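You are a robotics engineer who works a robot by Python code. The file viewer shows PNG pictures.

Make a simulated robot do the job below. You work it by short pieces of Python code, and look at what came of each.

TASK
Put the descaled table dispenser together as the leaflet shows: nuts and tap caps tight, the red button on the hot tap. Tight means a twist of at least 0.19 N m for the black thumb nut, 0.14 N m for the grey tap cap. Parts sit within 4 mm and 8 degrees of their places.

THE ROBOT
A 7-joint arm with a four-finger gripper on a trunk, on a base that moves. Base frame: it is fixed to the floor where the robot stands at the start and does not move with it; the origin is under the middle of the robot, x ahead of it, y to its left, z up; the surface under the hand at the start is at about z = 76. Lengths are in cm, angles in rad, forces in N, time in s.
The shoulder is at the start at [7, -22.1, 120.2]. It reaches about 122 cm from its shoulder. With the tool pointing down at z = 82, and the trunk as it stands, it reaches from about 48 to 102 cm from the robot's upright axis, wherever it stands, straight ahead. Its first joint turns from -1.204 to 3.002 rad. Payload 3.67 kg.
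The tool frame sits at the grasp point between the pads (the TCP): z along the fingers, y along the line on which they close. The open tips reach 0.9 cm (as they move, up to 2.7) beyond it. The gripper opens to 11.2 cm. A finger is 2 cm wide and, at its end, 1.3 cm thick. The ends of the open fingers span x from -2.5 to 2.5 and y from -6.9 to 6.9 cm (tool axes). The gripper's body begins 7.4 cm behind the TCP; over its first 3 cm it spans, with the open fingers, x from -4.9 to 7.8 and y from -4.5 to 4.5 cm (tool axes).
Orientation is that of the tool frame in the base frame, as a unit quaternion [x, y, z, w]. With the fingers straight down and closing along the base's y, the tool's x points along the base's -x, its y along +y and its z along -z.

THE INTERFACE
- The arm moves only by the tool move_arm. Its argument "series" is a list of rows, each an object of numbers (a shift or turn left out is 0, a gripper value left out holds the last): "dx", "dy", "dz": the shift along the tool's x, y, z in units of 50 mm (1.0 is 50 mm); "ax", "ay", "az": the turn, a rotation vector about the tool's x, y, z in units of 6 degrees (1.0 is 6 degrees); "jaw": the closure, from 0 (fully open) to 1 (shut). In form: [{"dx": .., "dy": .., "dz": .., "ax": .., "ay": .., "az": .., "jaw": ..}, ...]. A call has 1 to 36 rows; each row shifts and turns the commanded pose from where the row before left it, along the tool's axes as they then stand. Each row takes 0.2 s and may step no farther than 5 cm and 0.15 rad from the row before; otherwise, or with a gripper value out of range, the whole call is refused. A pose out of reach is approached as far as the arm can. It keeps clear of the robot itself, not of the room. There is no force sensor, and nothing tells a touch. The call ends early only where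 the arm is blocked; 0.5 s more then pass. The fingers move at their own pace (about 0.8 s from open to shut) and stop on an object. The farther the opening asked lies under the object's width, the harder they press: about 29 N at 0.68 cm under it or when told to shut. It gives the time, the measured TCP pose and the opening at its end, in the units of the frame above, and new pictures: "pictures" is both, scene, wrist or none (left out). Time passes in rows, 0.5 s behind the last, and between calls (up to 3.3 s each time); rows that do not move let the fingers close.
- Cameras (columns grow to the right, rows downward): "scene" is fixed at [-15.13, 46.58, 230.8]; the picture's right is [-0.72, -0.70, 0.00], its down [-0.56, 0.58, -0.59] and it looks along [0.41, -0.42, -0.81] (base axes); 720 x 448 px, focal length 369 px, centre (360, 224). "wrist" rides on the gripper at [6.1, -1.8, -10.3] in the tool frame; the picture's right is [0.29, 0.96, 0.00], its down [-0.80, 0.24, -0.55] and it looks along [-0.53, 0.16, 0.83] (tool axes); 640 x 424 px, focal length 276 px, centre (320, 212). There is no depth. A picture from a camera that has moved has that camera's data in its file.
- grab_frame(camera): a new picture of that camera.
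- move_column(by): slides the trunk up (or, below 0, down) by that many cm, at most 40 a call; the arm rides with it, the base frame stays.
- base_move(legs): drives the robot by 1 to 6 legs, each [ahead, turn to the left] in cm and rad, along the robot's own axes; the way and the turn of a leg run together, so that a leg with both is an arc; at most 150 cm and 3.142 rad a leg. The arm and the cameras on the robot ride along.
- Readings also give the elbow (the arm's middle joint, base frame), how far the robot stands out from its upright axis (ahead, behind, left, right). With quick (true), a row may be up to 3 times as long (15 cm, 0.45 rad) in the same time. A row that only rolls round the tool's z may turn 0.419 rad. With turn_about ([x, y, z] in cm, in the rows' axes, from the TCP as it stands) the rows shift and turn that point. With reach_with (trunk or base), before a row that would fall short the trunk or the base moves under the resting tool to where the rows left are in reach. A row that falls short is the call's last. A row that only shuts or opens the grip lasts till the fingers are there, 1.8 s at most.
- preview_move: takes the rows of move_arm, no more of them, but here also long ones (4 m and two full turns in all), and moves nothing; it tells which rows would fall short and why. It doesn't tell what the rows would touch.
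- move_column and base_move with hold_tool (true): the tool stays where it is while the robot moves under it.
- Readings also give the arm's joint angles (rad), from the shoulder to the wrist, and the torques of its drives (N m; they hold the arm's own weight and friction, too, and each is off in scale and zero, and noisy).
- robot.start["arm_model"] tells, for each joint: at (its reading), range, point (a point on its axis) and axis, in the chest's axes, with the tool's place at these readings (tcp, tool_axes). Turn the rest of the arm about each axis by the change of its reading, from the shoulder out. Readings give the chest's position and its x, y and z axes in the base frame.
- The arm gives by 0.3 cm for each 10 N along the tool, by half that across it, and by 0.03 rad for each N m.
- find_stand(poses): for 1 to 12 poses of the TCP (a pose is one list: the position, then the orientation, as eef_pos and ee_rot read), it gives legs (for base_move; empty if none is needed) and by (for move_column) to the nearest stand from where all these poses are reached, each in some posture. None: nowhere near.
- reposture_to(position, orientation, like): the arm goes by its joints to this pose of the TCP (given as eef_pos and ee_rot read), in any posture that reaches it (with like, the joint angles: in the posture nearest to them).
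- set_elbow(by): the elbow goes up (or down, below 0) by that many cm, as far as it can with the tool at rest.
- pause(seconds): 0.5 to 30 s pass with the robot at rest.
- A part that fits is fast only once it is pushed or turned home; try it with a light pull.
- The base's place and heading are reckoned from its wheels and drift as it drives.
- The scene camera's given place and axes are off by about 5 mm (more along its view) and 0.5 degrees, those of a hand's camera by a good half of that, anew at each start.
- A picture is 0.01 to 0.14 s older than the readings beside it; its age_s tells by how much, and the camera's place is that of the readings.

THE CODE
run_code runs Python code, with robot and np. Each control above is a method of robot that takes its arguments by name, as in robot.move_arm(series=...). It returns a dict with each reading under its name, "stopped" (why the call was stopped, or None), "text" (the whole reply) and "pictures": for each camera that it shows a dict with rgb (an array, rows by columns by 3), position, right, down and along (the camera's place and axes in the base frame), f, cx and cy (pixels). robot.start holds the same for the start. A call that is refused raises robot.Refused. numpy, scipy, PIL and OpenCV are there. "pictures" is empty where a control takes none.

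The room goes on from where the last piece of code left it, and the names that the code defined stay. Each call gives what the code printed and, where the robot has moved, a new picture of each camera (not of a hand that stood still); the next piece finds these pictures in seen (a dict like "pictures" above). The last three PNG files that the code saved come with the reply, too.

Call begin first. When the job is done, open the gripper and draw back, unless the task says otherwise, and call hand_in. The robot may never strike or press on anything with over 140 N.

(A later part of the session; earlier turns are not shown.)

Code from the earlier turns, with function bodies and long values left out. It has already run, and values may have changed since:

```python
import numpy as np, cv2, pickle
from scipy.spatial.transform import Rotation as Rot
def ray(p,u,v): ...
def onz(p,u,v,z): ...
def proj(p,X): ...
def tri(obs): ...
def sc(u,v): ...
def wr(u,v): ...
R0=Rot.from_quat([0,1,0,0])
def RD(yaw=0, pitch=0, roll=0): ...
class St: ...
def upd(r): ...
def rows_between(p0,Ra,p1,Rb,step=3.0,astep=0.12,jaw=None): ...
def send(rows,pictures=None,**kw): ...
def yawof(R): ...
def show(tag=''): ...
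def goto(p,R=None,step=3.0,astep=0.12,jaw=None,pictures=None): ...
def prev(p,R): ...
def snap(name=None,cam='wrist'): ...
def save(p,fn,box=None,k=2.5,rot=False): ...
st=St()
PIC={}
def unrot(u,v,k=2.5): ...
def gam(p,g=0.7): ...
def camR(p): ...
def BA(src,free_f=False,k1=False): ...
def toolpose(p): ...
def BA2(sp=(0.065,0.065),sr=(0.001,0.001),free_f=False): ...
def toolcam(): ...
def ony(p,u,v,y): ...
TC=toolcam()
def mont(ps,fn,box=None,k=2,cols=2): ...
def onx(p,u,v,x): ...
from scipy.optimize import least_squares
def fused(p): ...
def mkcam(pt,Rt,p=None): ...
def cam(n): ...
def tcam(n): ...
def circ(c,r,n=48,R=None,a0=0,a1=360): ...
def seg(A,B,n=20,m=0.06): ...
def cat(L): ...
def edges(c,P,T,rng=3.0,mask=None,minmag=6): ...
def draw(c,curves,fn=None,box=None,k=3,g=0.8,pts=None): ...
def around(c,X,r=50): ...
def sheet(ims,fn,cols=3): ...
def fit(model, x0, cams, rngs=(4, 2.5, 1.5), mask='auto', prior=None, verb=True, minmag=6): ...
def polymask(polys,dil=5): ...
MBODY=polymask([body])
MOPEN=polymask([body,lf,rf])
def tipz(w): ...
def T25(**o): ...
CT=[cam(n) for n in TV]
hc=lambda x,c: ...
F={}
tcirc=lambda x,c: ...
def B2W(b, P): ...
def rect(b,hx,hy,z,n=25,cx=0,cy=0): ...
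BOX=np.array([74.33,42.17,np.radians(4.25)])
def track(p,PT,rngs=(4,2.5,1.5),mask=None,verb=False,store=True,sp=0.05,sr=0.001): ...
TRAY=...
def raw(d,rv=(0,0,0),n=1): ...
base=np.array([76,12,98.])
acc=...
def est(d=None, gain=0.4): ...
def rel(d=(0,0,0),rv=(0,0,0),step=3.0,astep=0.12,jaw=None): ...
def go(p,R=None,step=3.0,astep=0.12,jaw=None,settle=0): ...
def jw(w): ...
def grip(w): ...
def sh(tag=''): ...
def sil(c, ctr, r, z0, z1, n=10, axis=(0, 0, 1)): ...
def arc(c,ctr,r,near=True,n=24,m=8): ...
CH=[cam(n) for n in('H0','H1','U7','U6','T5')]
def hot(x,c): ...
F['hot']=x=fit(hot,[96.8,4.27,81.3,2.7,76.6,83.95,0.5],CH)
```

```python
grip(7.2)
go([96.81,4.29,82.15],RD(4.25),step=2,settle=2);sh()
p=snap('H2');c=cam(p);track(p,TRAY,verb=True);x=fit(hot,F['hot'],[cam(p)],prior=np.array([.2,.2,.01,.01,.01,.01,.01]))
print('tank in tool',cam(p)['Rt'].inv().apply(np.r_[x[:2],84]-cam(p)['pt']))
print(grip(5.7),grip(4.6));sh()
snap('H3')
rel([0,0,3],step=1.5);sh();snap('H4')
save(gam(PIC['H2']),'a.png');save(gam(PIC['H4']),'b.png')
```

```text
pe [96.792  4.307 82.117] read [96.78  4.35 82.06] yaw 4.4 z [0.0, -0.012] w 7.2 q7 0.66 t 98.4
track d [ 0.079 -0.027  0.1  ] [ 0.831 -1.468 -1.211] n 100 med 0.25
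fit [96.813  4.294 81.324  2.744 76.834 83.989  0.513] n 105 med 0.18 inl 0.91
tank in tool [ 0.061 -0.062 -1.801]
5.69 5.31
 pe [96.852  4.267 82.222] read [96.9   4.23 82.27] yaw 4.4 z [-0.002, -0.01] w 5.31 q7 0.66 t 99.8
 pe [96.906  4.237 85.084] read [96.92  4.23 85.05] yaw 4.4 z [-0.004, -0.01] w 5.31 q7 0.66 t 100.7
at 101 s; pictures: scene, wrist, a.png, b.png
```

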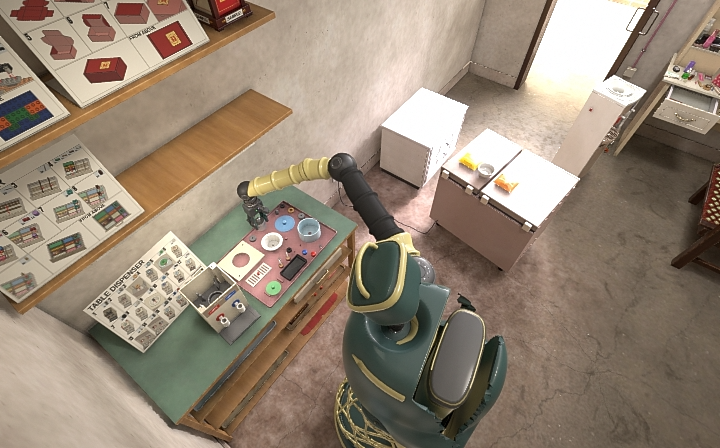

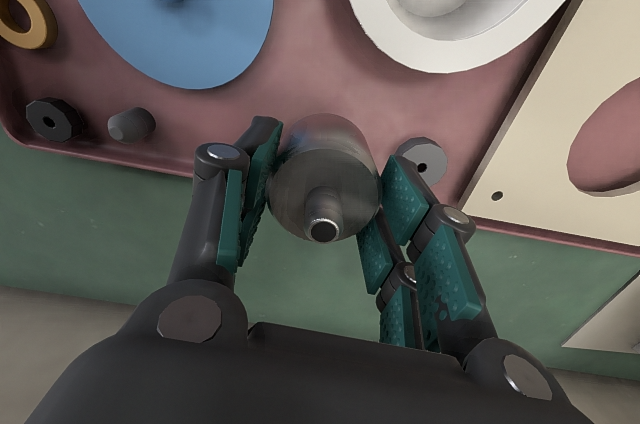

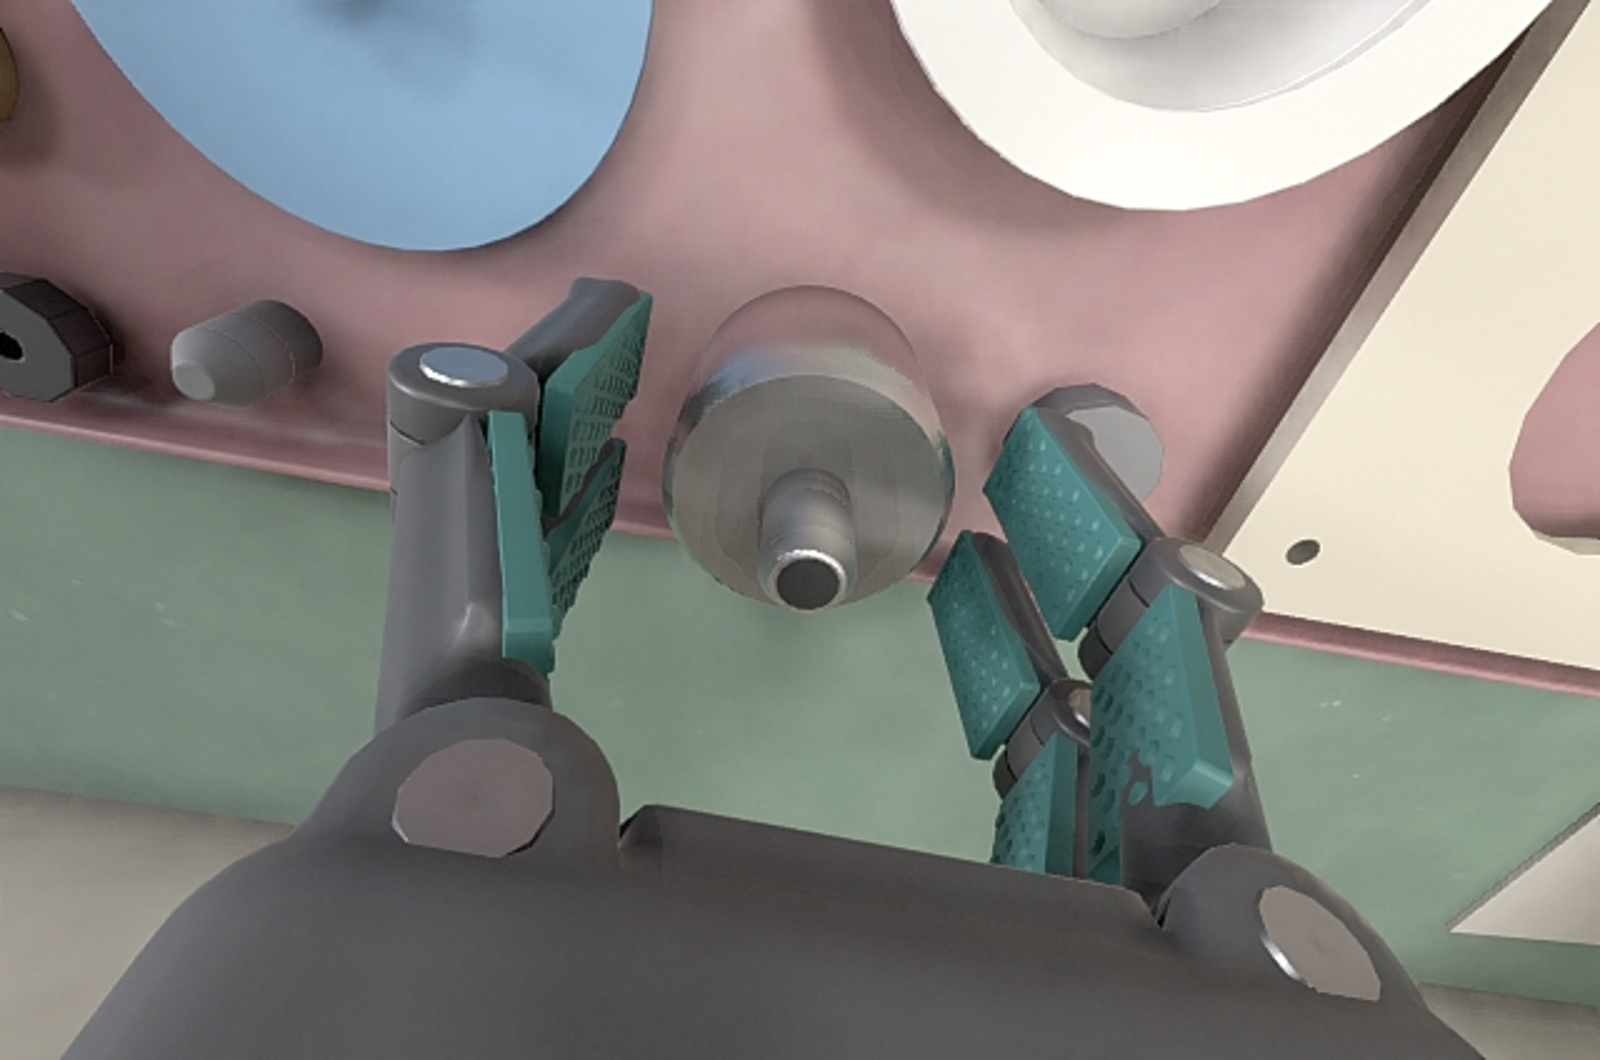

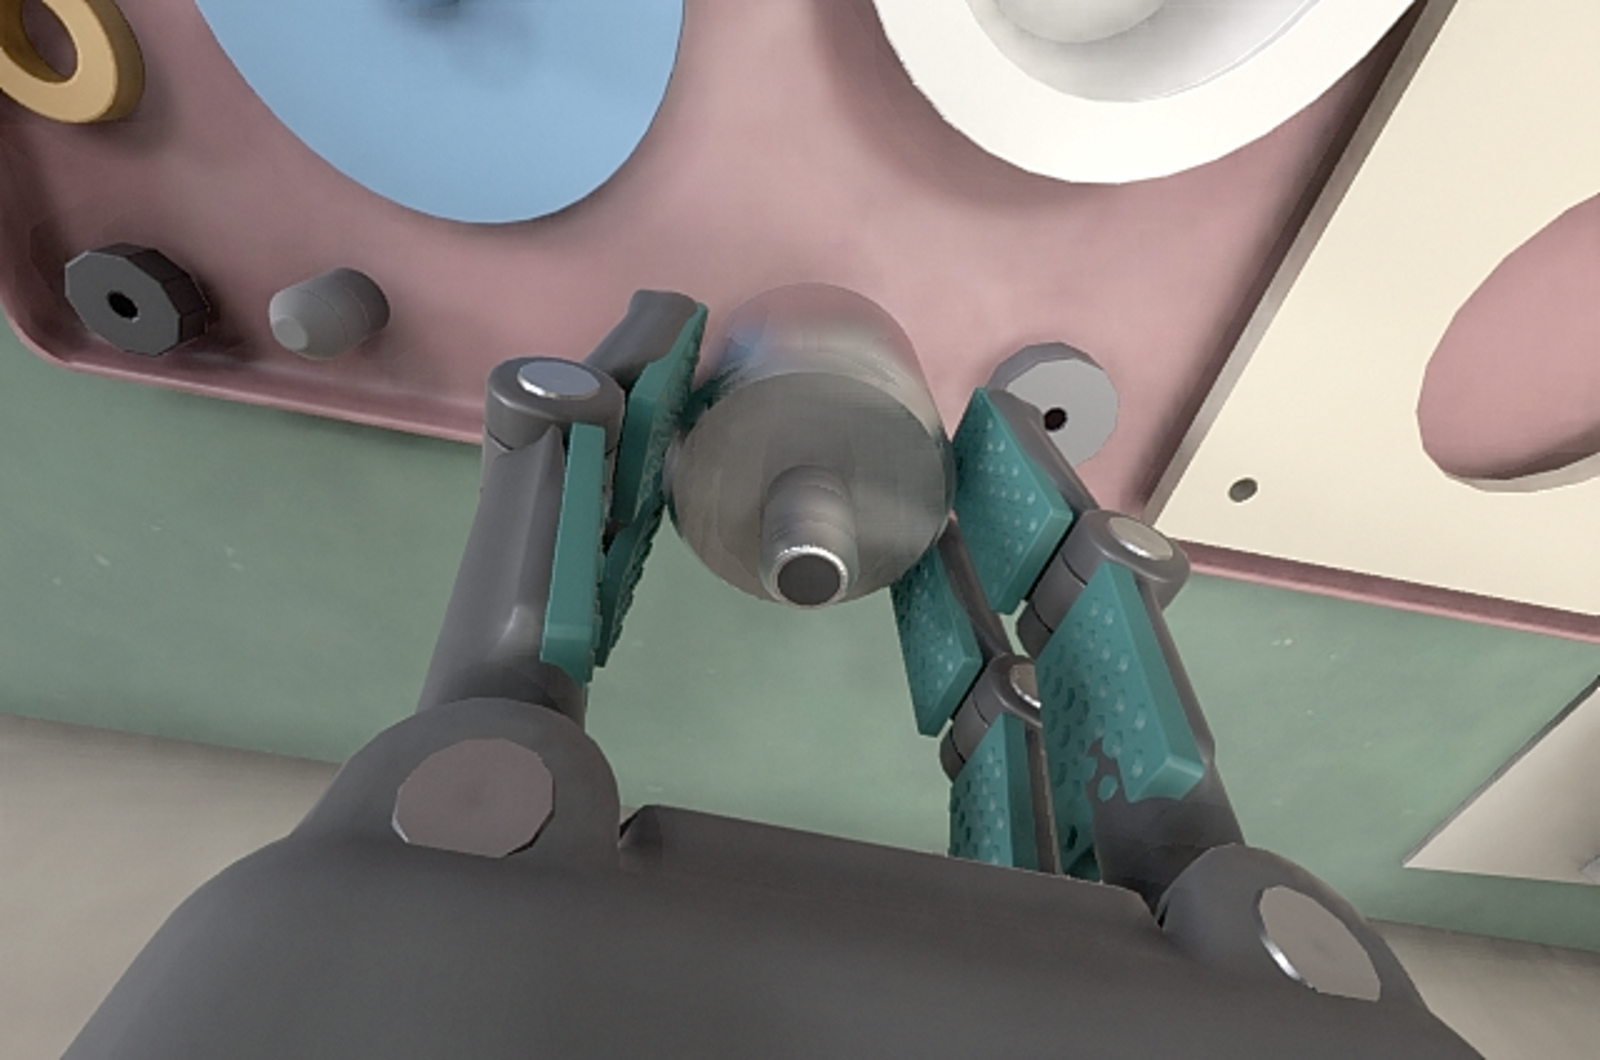

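```python
LOG=[]
def send(rows,pictures=None,**kw):
    r=None
    for i in range(0,len(rows),36):
        k=dict(kw)
        if pictures and i+36>=len(rows): k['pictures']=pictures
        q0=st.q.copy()
        r=upd(robot.move_arm(series=rows[i:i+36],**k))
        for w in rows[i:i+36]:
            st.cp=st.cp+st.cR.apply([w.get('dx',0),w.get('dy',0),w.get('dz',0)])*5
            st.cR=st.cR*Rot.from_rotvec(np.radians([w.get('ax',0)*6,w.get('ay',0)*6,w.get('az',0)*6]))
        if r.get('stopped'):
            st.cp=st.p.copy();st.cR=st.R;break
        LOG.append((st.p-st.cp,(st.R*st.cR.inv()).as_rotvec(),st.q-q0,st.cR))
    return r
st.cp=st.p.copy();st.cR=st.R
def goc(p,R,step=3.0,astep=0.12,jaw=None):
    st.Rw=R
    r=send(rows_between(st.cp,st.cR,p,R,step,astep,jaw));est();return r
def lag(t=''): print(t,'lag',LOG[-1][0],LOG[-1][1]*1000,'dq',np.sign(LOG[-1][2].round(2)).astype(int))
R=RD(4.25)
for P in [[96.8,4.3,90],[80,8,100],[74,20,108],[74.33,42.17,108],[74.33,42.17,110],[74.33,42.17,108],[76.33,42.17,108],[74.33,42.17,108],[72.33,42.17,108],[74.33,42.17,108],[74.33,44.17,108],[74.33,42.17,108],[74.33,40.17,108],[74.33,42.17,108]]:
    goc(P,R);lag(P)
for ax in range(3):
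  for a in (0.03,0,-0.03,0):
    goc([74.33,42.17,108],Rot.from_rotvec(np.eye(3)[ax]*a)*R);lag((ax,a))
```

```text
[96.8, 4.3, 90] lag [-0.08  0.09 -0.01] [-1.925 -2.073  1.863] dq [ 1  1  0  1  1 -1  1]
[80, 8, 100] lag [-0.1  -0.02  0.1 ] [ 6.294 -7.774 -0.136] dq [ 1  1 -1  1 -1 -1  1]
[74, 20, 108] lag [-0.04 -0.09  0.05] [ 4.295 -7.849 -0.136] dq [ 1 -1  1  1  1 -1  1]
[74.33, 42.17, 108] lag [ 0.09 -0.01  0.17] [ 8.294 -7.7   -0.136] dq [-1 -1  1 -1  1 -1  1]
[74.33, 42.17, 110] lag [-0.05 -0.01  0.07] [ 6.294 -7.774 -0.136] dq [ 1  1  1 -1  1 -1  0]
[74.33, 42.17, 108] lag [0.01 0.01 0.05] [ 6.22  -5.775 -0.136] dq [-1 -1 -1  1 -1  1  0]
[76.33, 42.17, 108] lag [-0.04  0.13  0.28] [ 6.22  -5.775 -0.136] dq [-1 -1  1 -1  0 -1 -1]
[74.33, 42.17, 108] lag [0.02 0.11 0.14] [ 6.369 -9.774 -0.136] dq [ 1  0 -1  1  0  1  1]
[72.33, 42.17, 108] lag [0.01 0.12 0.14] [ 6.294 -7.774 -0.136] dq [ 1  1  1  1 -1  1  1]
[74.33, 42.17, 108] lag [ 0.04 -0.1   0.21] [ 6.22  -5.775 -0.136] dq [-1 -1 -1 -1  1 -1 -1]
[74.33, 44.17, 108] lag [0.   0.13 0.11] [ 6.22  -5.775 -0.136] dq [-1 -1  1 -1  0 -1  0]
[74.33, 42.17, 108] lag [ 0.06 -0.01  0.2 ] [ 8.219 -5.701 -0.136] dq [ 1  1 -1  1  0  1  0]
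[74.33, 40.17, 108] lag [-0.02 -0.17  0.17] [ 2.148 -3.924 -0.136] dq [ 1  1  0  1 -1  0  0]
[74.33, 42.17, 108] lag [-0.11 -0.04  0.27] [ 0.148 -3.999 -0.136] dq [-1 -1  0 -1  1  0  0]
(0, 0.03) lag [-0.06 -0.1   0.1 ] [ 6.131 -2.66  -0.176] dq [0 1 1 1 0 1 0]
(0, 0) lag [-0.03 -0.02  0.2 ] [3.998 0.148 1.863] dq [ 0 -1  0 -1  0 -1  0]
(0, -0.03) lag [-0.03 -0.01  0.2 ] [ 6.084 -2.891 -0.093] dq [ 0 -1 -1 -1  1 -1  0]
(0, 0) lag [-0.02 -0.04  0.23] [ 2.222 -5.924 -0.136] dq [0 1 0 1 0 1 0]
(1, 0.03) lag [-0.01 -0.04  0.23] [ 6.851  0.284 -2.238] dq [-1  0  1 -1  1 -1 -1]
(1, 0) lag [-0.1   0.15  0.12] [ 2.37  -9.922  1.863] dq [ 1 -1 -1  1 -1  1  1]
(1, -0.03) lag [-0.1  -0.11  0.18] [ 1.189 -1.985 -0.118] dq [ 1  0 -1  1 -1  1  1]
(1, 0) lag [-0.05  0.    0.1 ] [ 2.296 -7.922  1.863] dq [-1  0  1 -1  1 -1 -1]
(2, 0.03) lag [-0.04  0.01  0.12] [ 2.309 -5.886 -2.163] dq [ 0  0  0  0  0  0 -1]
(2, 0) lag [-0.02  0.    0.15] [ 2.222 -5.923  1.863] dq [0 0 0 0 1 0 1]
(2, -0.03) lag [-0.01  0.02  0.15] [ 2.131 -5.953  1.815] dq [-1  0  1  0 -1 -1  1]
(2, 0) lag [-0.13 -0.09  0.13] [ 4.221 -5.85  -4.135] dq [ 0  0  0  0  0  0 -1]
at 123 s; pictures: scene, wrist
```

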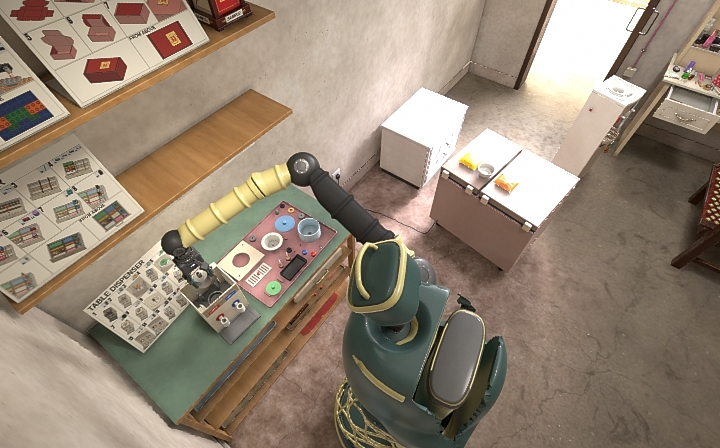

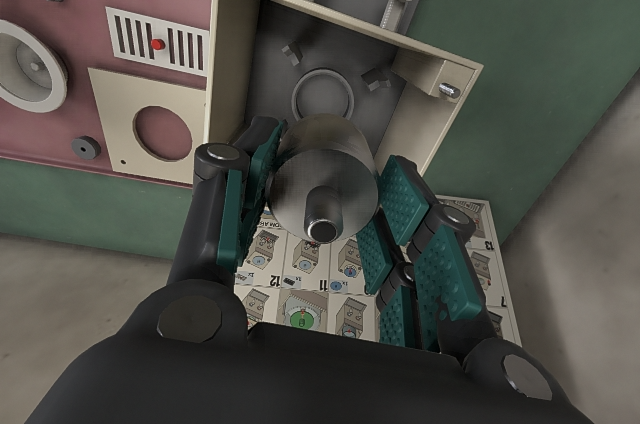

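```python
def rezero(n=20):
    L=LOG[-n:];dp=np.mean([l[0] for l in L],0);dr=np.mean([l[1] for l in L],0)
    st.cp=st.cp+dp;st.cR=Rot.from_rotvec(dr)*st.cR;LOG.clear();print('rezero',dp,dr*1000)
rezero(24)
DV=['D0','D1','D2','D3','D4']
def boxm(x,c=None):
    b=x[:3]
    L=[rect(b,x[3],x[4],x[5]),rect(b,x[6],x[7],x[5]),circ([b[0],b[1],x[8]],x[9],40),circ([b[0],b[1],x[8]],x[10],40)]
    for sy in(1,-1):
        t=B2W(b,[x[11],sy*x[12],x[13]]);L+=[circ(t,x[14],24),circ(t-[0,0,0.12],x[15],24)]
    return cat(L)
xb=np.r_[BOX,7.5,8.5,98.65,7.2,8.2,87.55,3.3,2.88,-11.41,3.98,89.7,1.3,0.885]
for it in range(3):
    xb=fit(boxm,xb,[cam(n) for n in DV],rngs=(1.5,1.2))
    for n in DV: track(n,cat([boxm(xb),TRAY]),rngs=(1.5,1.2),verb=it==2)
p=snap('H5')
draw(cam('D4'),[boxm(xb)],'a.png',box=(170,0,490,320),k=4)
# tank in the hand (tool frame): centre of bottom face and tilt
def held(prims):
    # prims: list of (kind,z,r): in part frame, z up from the part's origin; pose x=(x,y,z,rx,ry) in the tool frame
    def m(x,c):
        Rp=Rot.from_rotvec([x[3],x[4],0])*R0;o=np.array(x[:3]);cp=dict(position=Rp.inv().apply(c['position']-o));L=[]
        for pr in prims:
            if pr[0]=='c': L.append(circ([0,0,pr[1]],pr[2],pr[3] if len(pr)>3 else 40))
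            if pr[0]=='near': L.append(arc(cp,[0,0,pr[1]],pr[2],True))
            if pr[0]=='far': L.append(arc(cp,[0,0,pr[1]],pr[2],False))
            if pr[0]=='sil': L.append(sil(cp,[0,0],pr[3],pr[1],pr[2]))
        P,T=cat(L);return Rp.apply(P)+o,Rp.apply(T)
    return m
hm=held([('far',81.325-76.7,2.734),('near',0.13,2.734),('sil',0.2,4.6,2.734),('c',7.29,0.51),('near',4.95,2.5)])
for n in('H3','H4','H5'):
    xh=fit(hm,[0,0,5.5,0,0],[tcam(n)],prior=np.array([1,1,.3,.05,.05]))
draw(tcam('H5'),[hm(xh,tcam('H5'))],'b.png',box=(220,60,420,260),k=5)
```

```text
rezero [-0.026 -0.007  0.157] [ 4.54  -5.503 -0.06 ]
fit [ 74.333  42.171   0.074   7.445   8.437  98.622   7.093   8.197  87.944   3.281   2.814 -11.414   3.982  89.701   1.298   0.878] n 1591 med 0.26 inl 0.82
fit [ 74.337  42.173   0.074   7.447   8.43   98.622   7.095   8.195  87.973   3.285   2.796 -11.434   3.985  89.666   1.302   0.881] n 1597 med 0.16 inl 0.93
fit [ 74.34   42.174   0.074   7.448   8.429  98.622   7.096   8.194  87.971   3.285   2.797 -11.441   3.988  89.652   1.304   0.882] n 1598 med 0.15 inl 0.92
track d [0.011 0.009 0.05 ] [-1.435 -0.296 -1.688] n 487 med 0.13
track d [0.028 0.013 0.003] [-1.445  2.66   0.411] n 475 med 0.12
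track d [ 0.011  0.03  -0.003] [-1.918  0.207  0.205] n 521 med 0.14
track d [-0.006  0.063  0.033] [-4.153 -1.807  0.784] n 411 med 0.16
track d [-0.07  -0.029  0.   ] [1.827 0.846 0.775] n 455 med 0.13
fit [ 0.117  0.     5.505 -0.007 -0.003] n 136 med 0.17 inl 0.90
fit [ 0.121  0.002  5.501 -0.008 -0.003] n 136 med 0.16 inl 0.90
fit [ 0.125  0.01   5.494 -0.011 -0.002] n 131 med 0.17 inl 0.92
at 123 s; pictures: a.png, b.png
```

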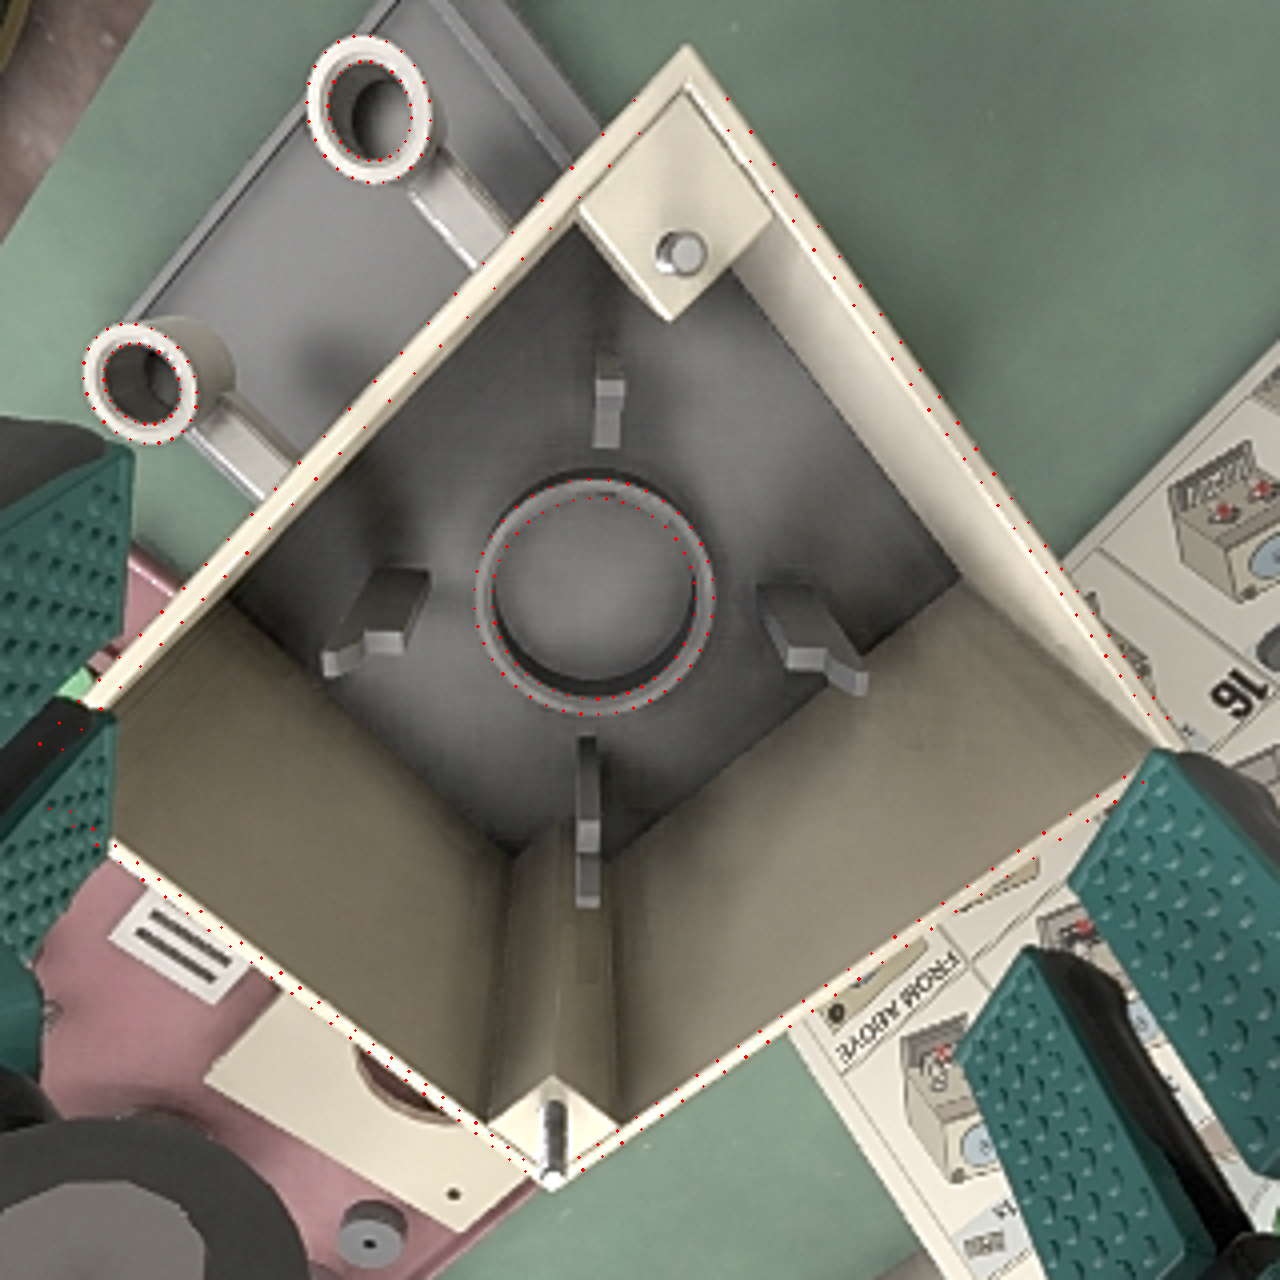

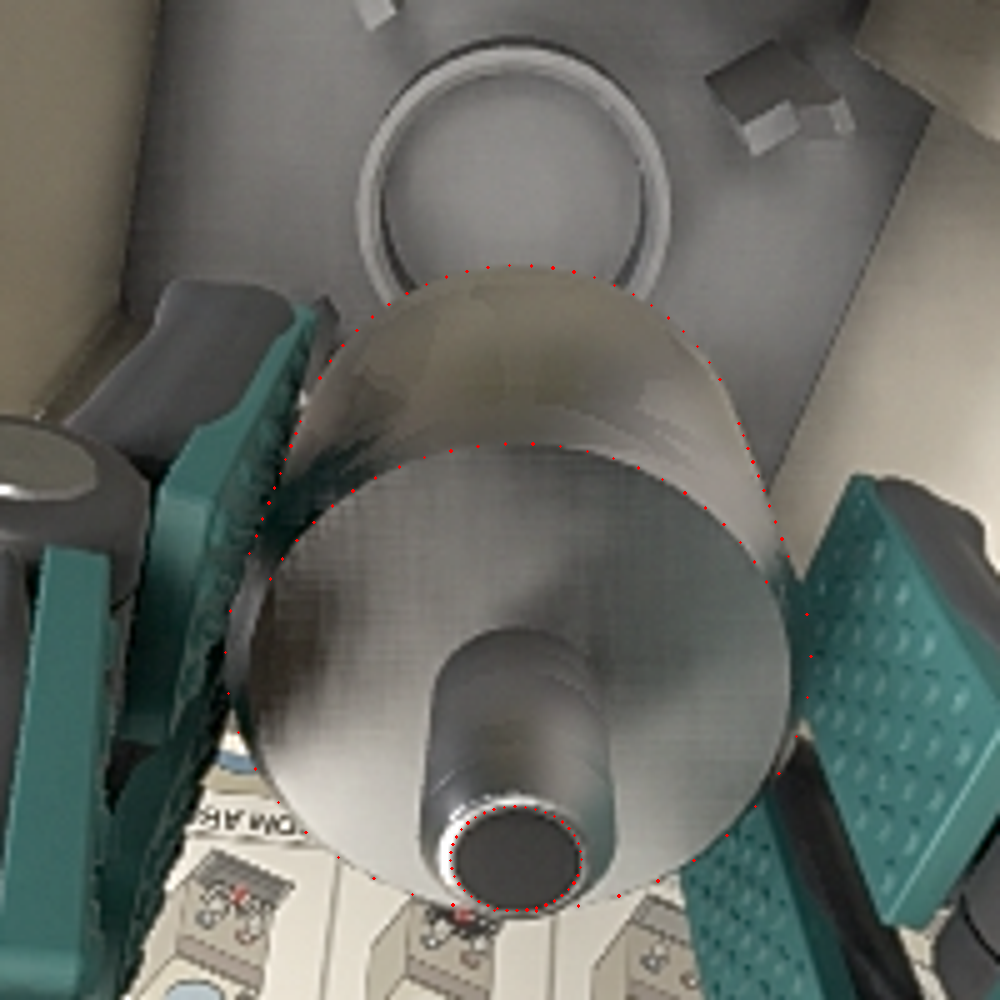

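```python
BOX=xb[:3].copy();BOXM=boxm(xb)
def hull(m,c,P):
    P=np.asarray(P,float);P=P[(P-c['position'])@c['along']>0.5]
    if len(P)>2: cv2.fillConvexPoly(m,cv2.convexHull(np.round(proj(c,P)).clip(-3000,3000).astype(np.int32)),1)
def gmask(w,extra=None):
    m=np.zeros((424,640),np.uint8);t=tipz(w);a=np.linspace(0,6.28,12)
    for sy in(1,-1):
        for x0,x1 in((0.45,2.75),(-2.6,-0.35)):
            hull(m,TC,[[x,sy*y,z] for x in(x0,x1) for y,z in((w/2-.05,t-.1),(w/2+1.35,t-.1),(w/2-.05,t-5),(w/2+1.5,t-5))])
            hull(m,TC,[[x,sy*(y+r*np.cos(b)),z+r*np.sin(b)] for x in(x0,x1) for y,z,r in((w/2+1.25,t-5.1,1.05),(2.65,-8.05,1.3)) for b in a])
    if extra is not None:
        for e in (extra if isinstance(extra,list) else [extra]): hull(m,TC,e)
    return (cv2.dilate(m,np.ones((5,5),np.uint8))>0)|MBODY
def look(name,model,extra=None,rngs=(3,2,1.3),verb=True):
    p=snap(name);pt,Rt=track(p,model,rngs=rngs,mask=gmask(p['w'],extra),verb=verb)
    st.pt,st.Rt=pt,Rt
    if verb: print(' actual-cmd',pt-st.cp,(Rt*st.cR.inv()).as_rotvec()*1000)
    return cam(p)
def mv(d=(0,0,0),rv=(0,0,0),step=3.0,astep=0.12):
    return goc(st.cp+np.array(d,float),Rot.from_rotvec(rv)*st.cR,step,astep)
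hb=np.array([0.12,0.01,5.5]);R=RD(4.25)
ctr=np.array([BOX[0],BOX[1],0])
goc(ctr+[0,0,100]-R.apply(hb)*[1,1,0],R);lag()
ex=hm(xh,TC)[0]
c=look('H6',BOXM,ex);print('bottom',st.pt+st.Rt.apply(hb))
goc(ctr+[0,0,94.2]-R.apply(hb)*[1,1,0],R,step=2);lag()
c=look('H7',BOXM,ex);print('bottom',st.pt+st.Rt.apply(hb))
draw(c,[BOXM,c['pt']+c['Rt'].apply(ex)],'a.png',k=2.5);draw(c,[BOXM,c['pt']+c['Rt'].apply(ex)],'b.png',box=(240,60,410,200),k=8);
```

```text
lag [-0.03   0.007 -0.03 ] [ 0.074 -1.999 -2.136] dq [-1 -1 -1  1 -1  1  1]
track d [ 0.028 -0.007 -0.004] [ 0.325  2.285 -1.07 ] n 137 med 0.25
 actual-cmd [-0.006  0.008 -0.037] [ 0.653 -1.039 -4.137]
bottom [74.339 42.186 94.463]
 lag [-0.    -0.173  0.1  ] [ 0.074 -1.999 -2.136] dq [-1 -1 -1  0 -1  1  1]
track d [-0.02  -0.011  0.034] [-0.038  0.344  0.633] n 66 med 0.29
 actual-cmd [ 0.019 -0.144  0.114] [-0.652 -2.897 -2.534]
bottom [74.375 42.026 88.813]
at 125 s; pictures: scene, wrist, a.png, b.png
```

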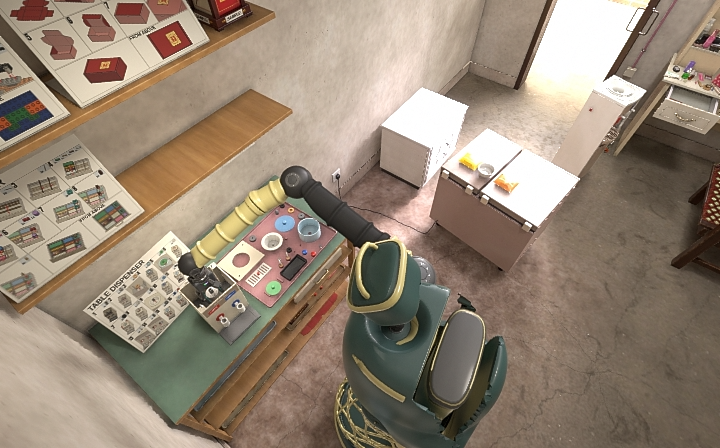

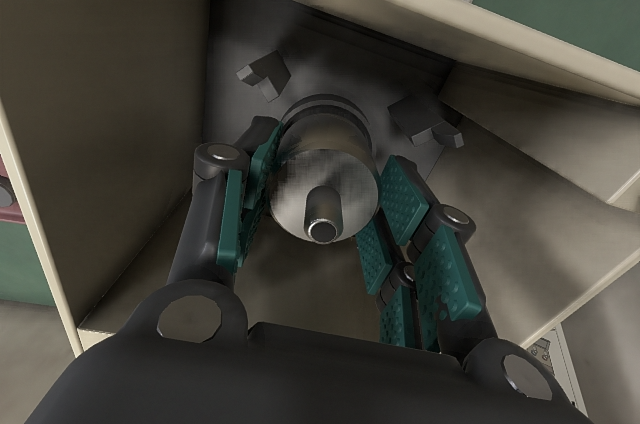

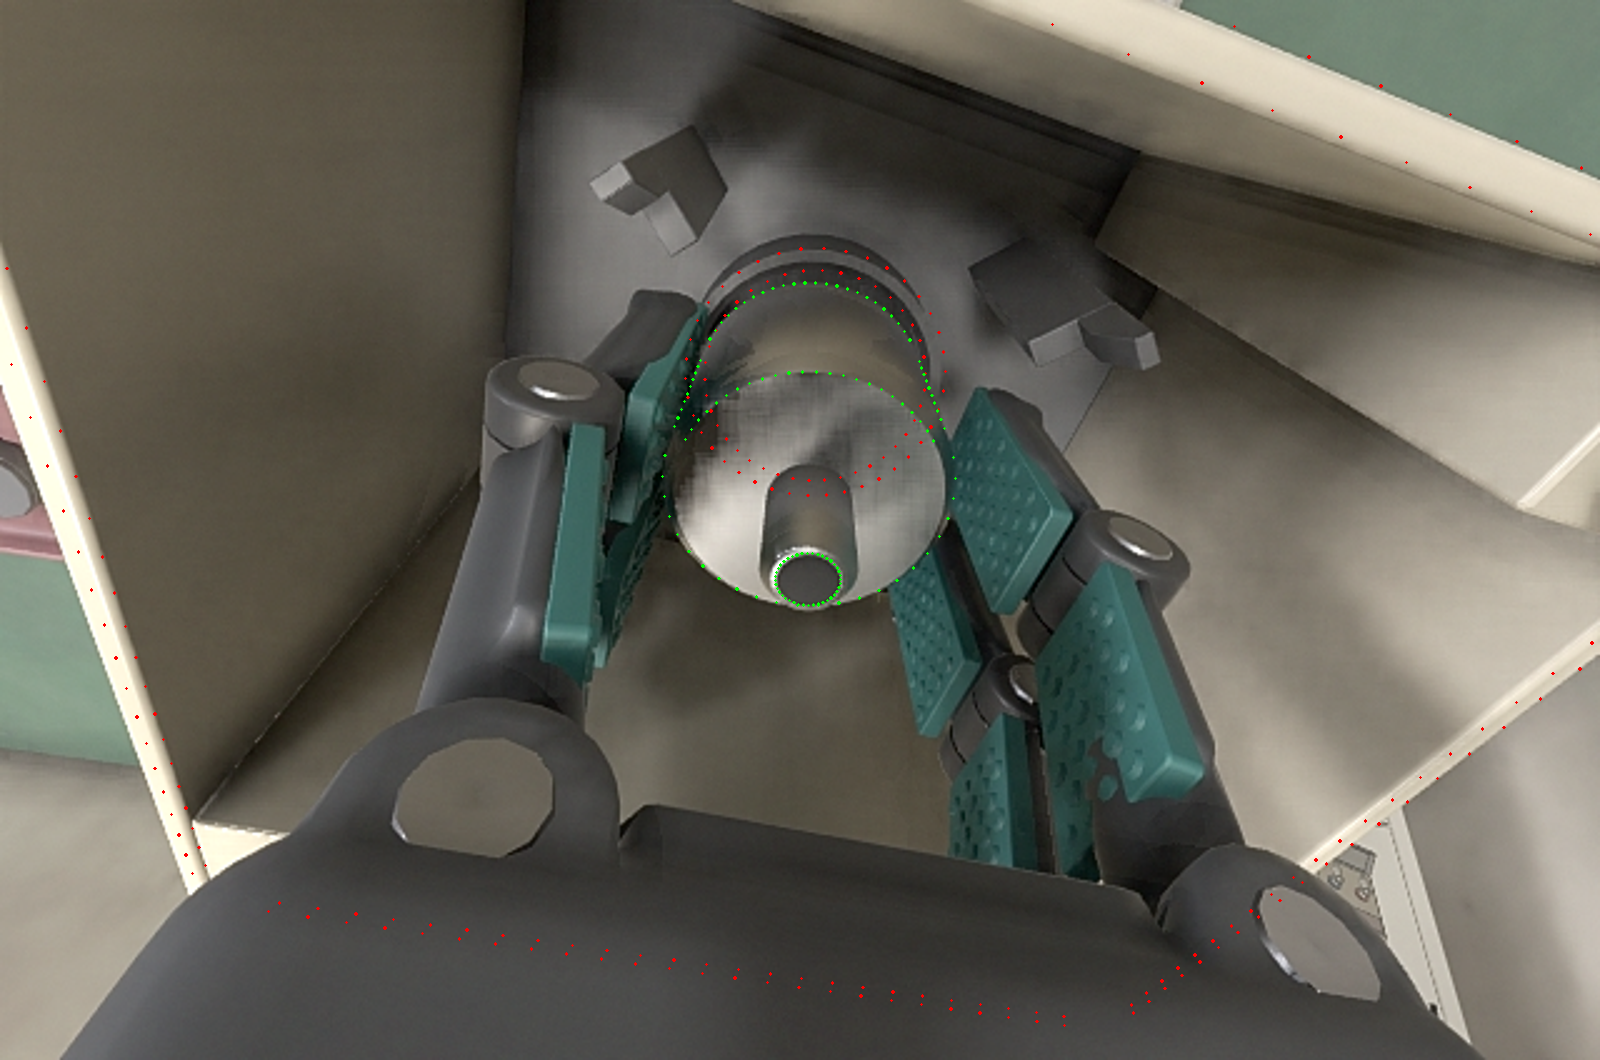

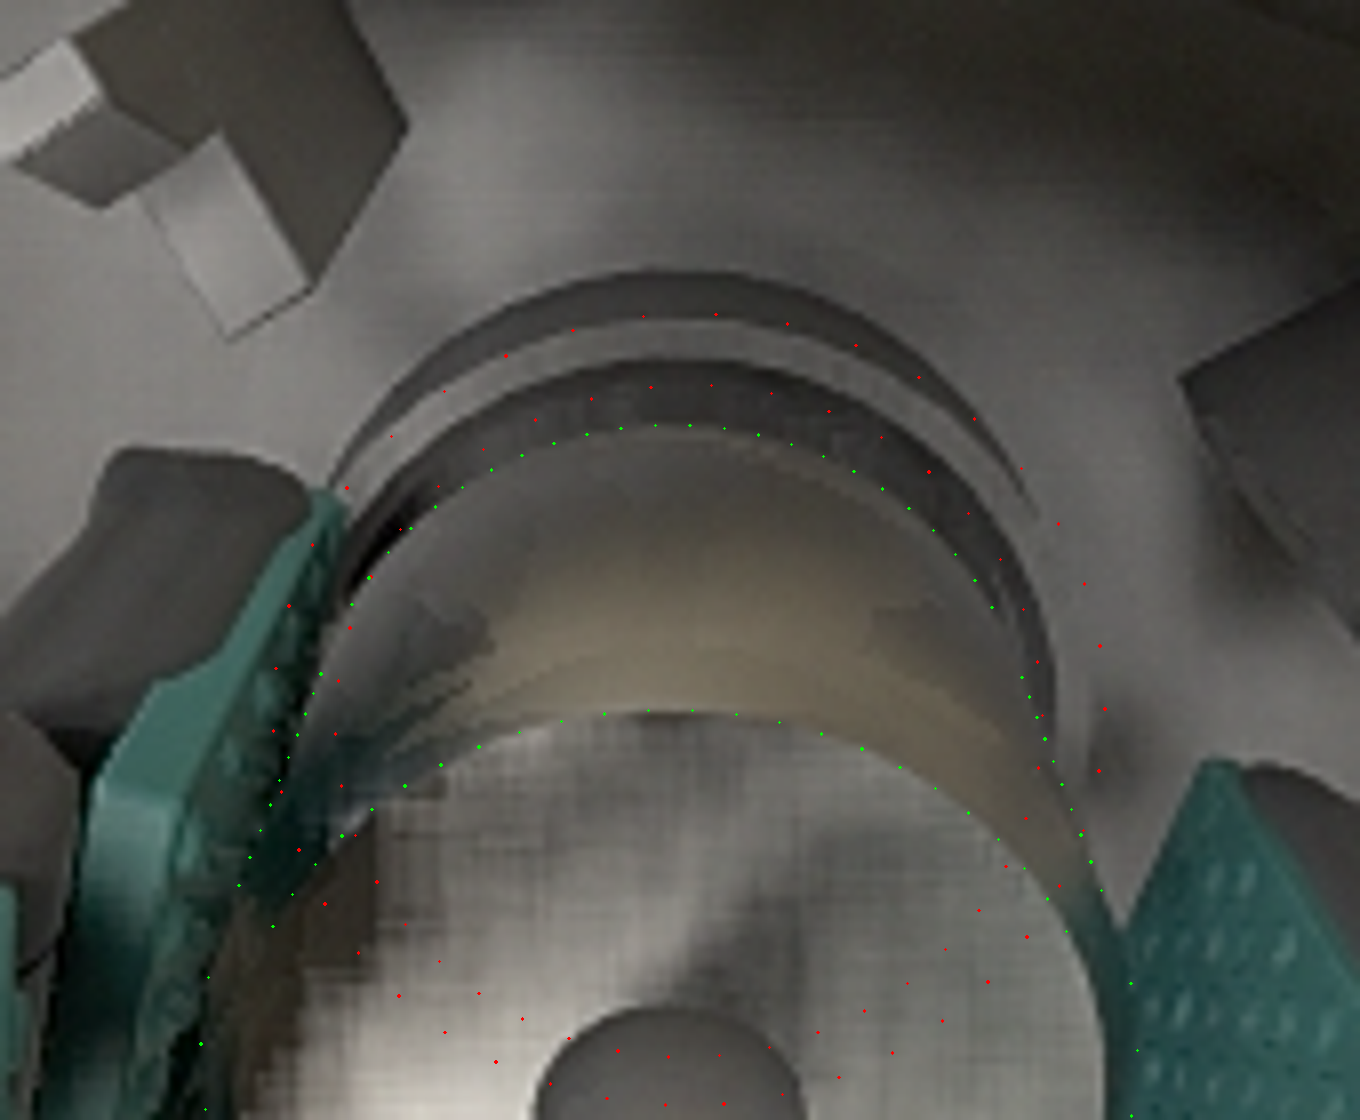

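```python
def down(dz,n,stop=0.25,verb=True):
    # lower in n steps; stop where the arm lags by more than stop
    for i in range(n):
        mv([0,0,-dz]);l=st.p-st.cp
        if verb: print(' cmd z %.2f read z %.2f'%(st.cp[2],st.p[2]),'lag',l,'rot',LOG[-1][1]*1000,'tau',st.tau)
        if l[2]>stop: return True
    return False
mv([-0.03,0.13,0])
c=look('H8',BOXM,ex);print('bottom',st.pt+st.Rt.apply(hb))
down(0.5,3);down(0.2,6)
c=look('H9',BOXM,ex);print('bottom',st.pt+st.Rt.apply(hb))
xh2=fit(hm,xh,[tcam('H9')],prior=np.array([1,1,.3,.05,.05]))
draw(c,[BOXM,c['pt']+c['Rt'].apply(ex)],'b.png',box=(240,60,410,200),k=8);
```

```text
track d [ 0.033 -0.056  0.038] [ 0.019  0.036 -0.629] n 79 med 0.41
 actual-cmd [ 0.002  0.04  -0.016] [ 0.139 -3.079 -3.817]
bottom [74.328 42.345 88.683]
 cmd z 93.70 read z 93.72 lag [-0.01   0.107  0.02 ] rot [ 0.074 -1.999 -2.136] tau [50.39  0.16 15.57 -7.95 -0.04 -0.06  0.  ]
 cmd z 93.20 read z 93.19 lag [-0.05  -0.013 -0.01 ] rot [ 0.074 -1.999 -2.136] tau [50.34  0.08 15.37 -7.57 -0.03 -0.13  0.09]
 cmd z 92.70 read z 92.72 lag [0.06  0.007 0.02 ] rot [ 0.074 -1.999 -2.136] tau [49.67 -0.59 16.15 -7.91  0.1  -0.08 -0.11]
 cmd z 92.50 read z 92.46 lag [-0.02  -0.023 -0.04 ] rot [ 0.074 -1.999 -2.136] tau [50.09 -1.02 15.96 -7.74 -0.03 -0.21 -0.04]
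 cmd z 92.30 read z 92.22 lag [ 0.01  -0.083 -0.08 ] rot [-1.925 -2.074 -2.136] tau [50.81 -1.56 15.33 -6.89  0.05  0.08  0.16]
 cmd z 92.10 read z 91.97 lag [ 0.05   0.037 -0.13 ] rot [ 0.074 -1.999 -2.136] tau [50.01 -0.1  15.88 -7.58 -0.03 -0.08  0.09]
 cmd z 91.90 read z 91.90 lag [0.07  0.007 0.   ] rot [-1.925 -2.074 -2.136] tau [50.5  -0.68 16.28 -7.15  0.2   0.09 -0.05]
 cmd z 91.70 read z 91.77 lag [ 0.04  -0.103  0.07 ] rot [ 0.074 -1.999 -2.136] tau [49.48 -0.54 15.06 -7.8   0.   -0.06  0.01]
 cmd z 91.50 read z 91.76 lag [ 0.03  -0.073  0.26 ] rot [-1.851 -4.073 -4.135] tau [45.63 -1.49 13.58 -6.17  0.37  0.25  0.1 ]
track d [-0.01  -0.012  0.024] [-0.004  0.56  -0.084] n 19 med 0.23
 actual-cmd [0.005 0.03  0.252] [-2.651 -3.879 -3.802]
bottom [74.336 42.319 86.251]
fit [ 0.114 -0.002  5.483 -0.009 -0.004] n 137 med 0.24 inl 0.77
at 131 s; pictures: scene, wrist, b.png
```

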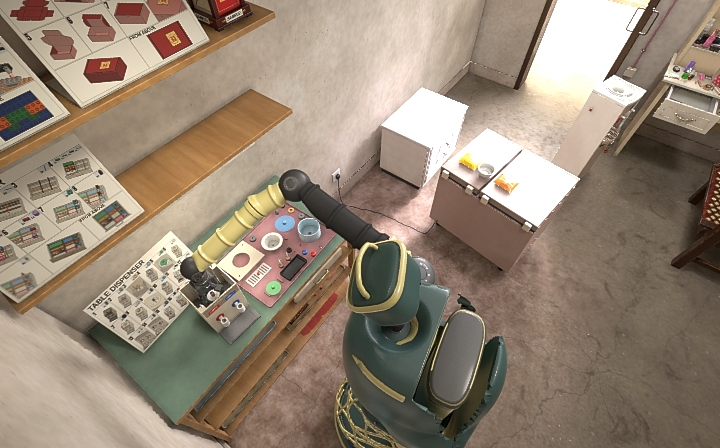

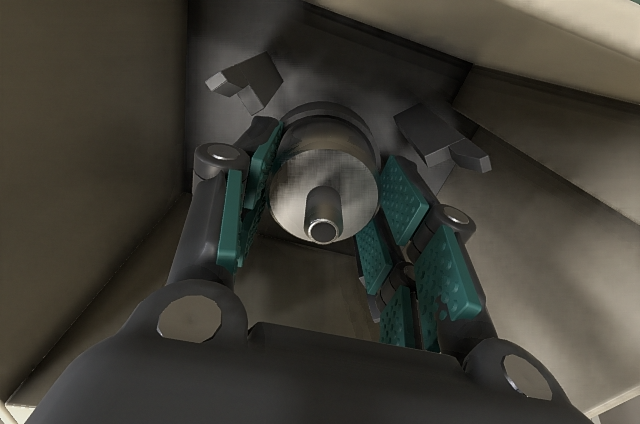

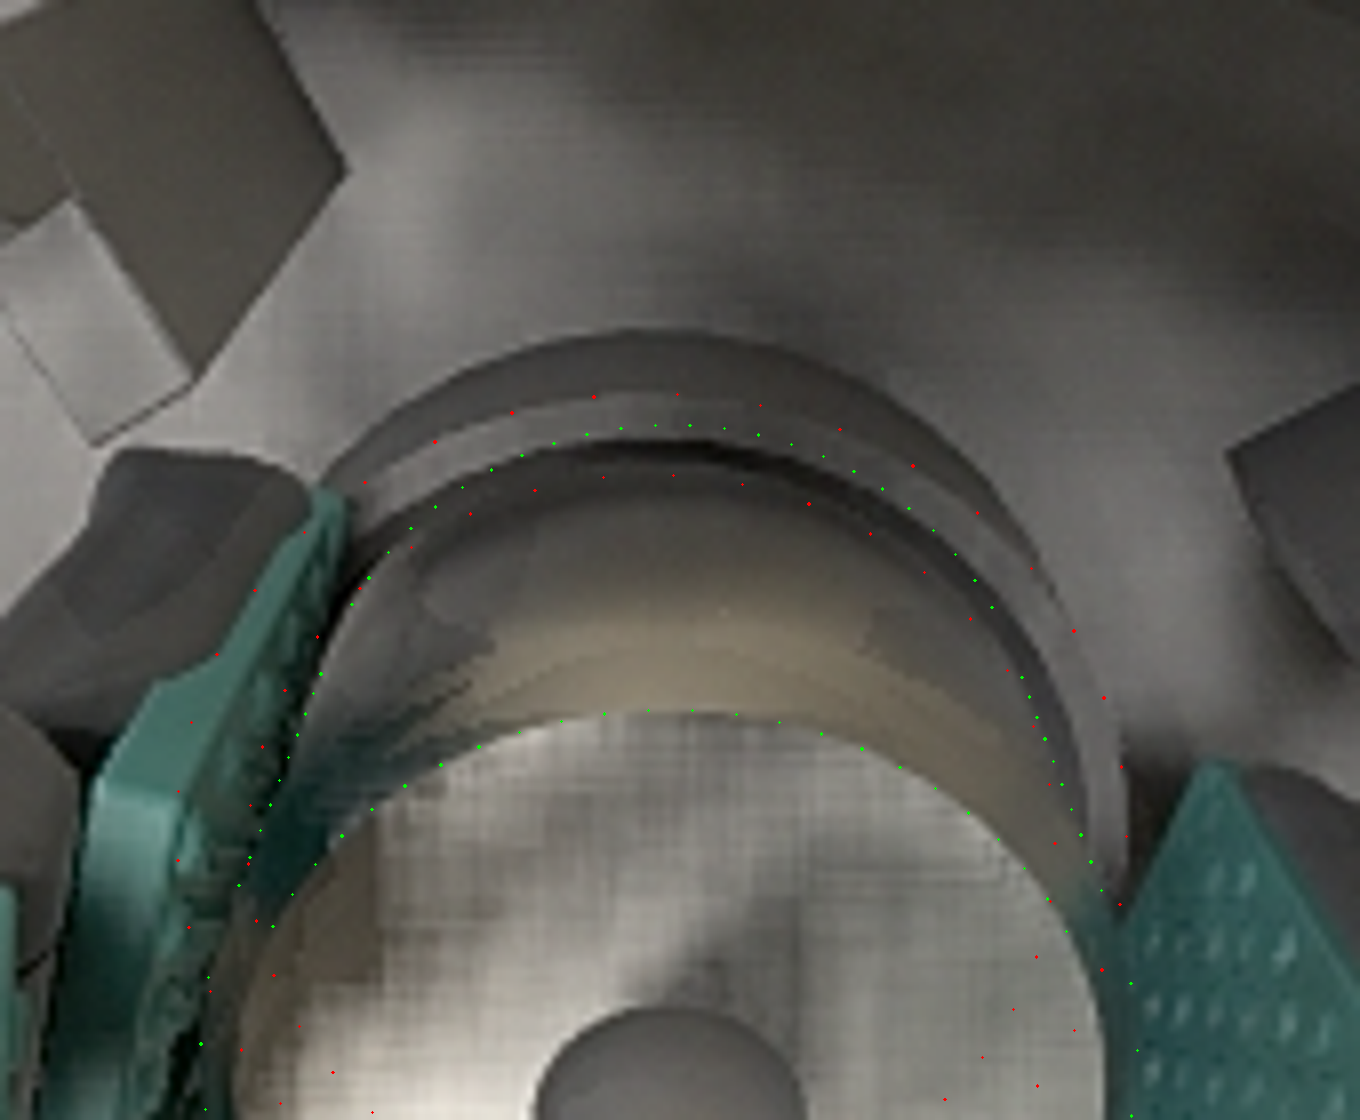

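```python
mv([0,0,0.33]);mv([0,-0.08,0]);mv([0,0,-0.1]);print(st.tau,st.p)
grip(5.7);grip(7.0)
goc([74.33,42.17,100],R,step=2);c=look('H10',BOXM)
goc([72,42.17,105],R);grip(11.2);c2=look('H11',BOXM)
x0=F['hot'].copy();x0[:2]=BOX[:2];x0[[2,4,5]]+=86.3-76.7
hot2=lambda x,c: cat([arc(c,[x[0],x[1],x[2]],2.734,False),circ([x[0],x[1],x[2]+2.665],0.508,24),arc(c,[x[0],x[1],x[2]+0.325],2.5)])
x=fit(hot2,[BOX[0],BOX[1],90.93],[c,c2]);F['hotin']=x
draw(c,[hot2(x,c)],'a.png',k=2.5);draw(c2,[hot2(x,c2),BOXM],'b.png',k=2.5);
```

```text
[49.66 -0.53 15.36 -7.73  0.13 -0.13 -0.04] [74.45 42.32 91.74]
track d [ 0.065 -0.02   0.024] [-0.248  2.84  -2.194] n 153 med 0.27
 actual-cmd [-0.055  0.046  0.145] [ 0.625 -0.396 -4.183]
track d [ 0.053  0.014 -0.011] [-0.556  0.288  0.253] n 245 med 0.13
 actual-cmd [-0.054  0.072 -0.078] [-4.64  -0.164 -2.07 ]
fit [74.363 42.229 90.62 ] n 144 med 0.27 inl 0.76
at 137 s; pictures: scene, wrist, a.png, b.png
```

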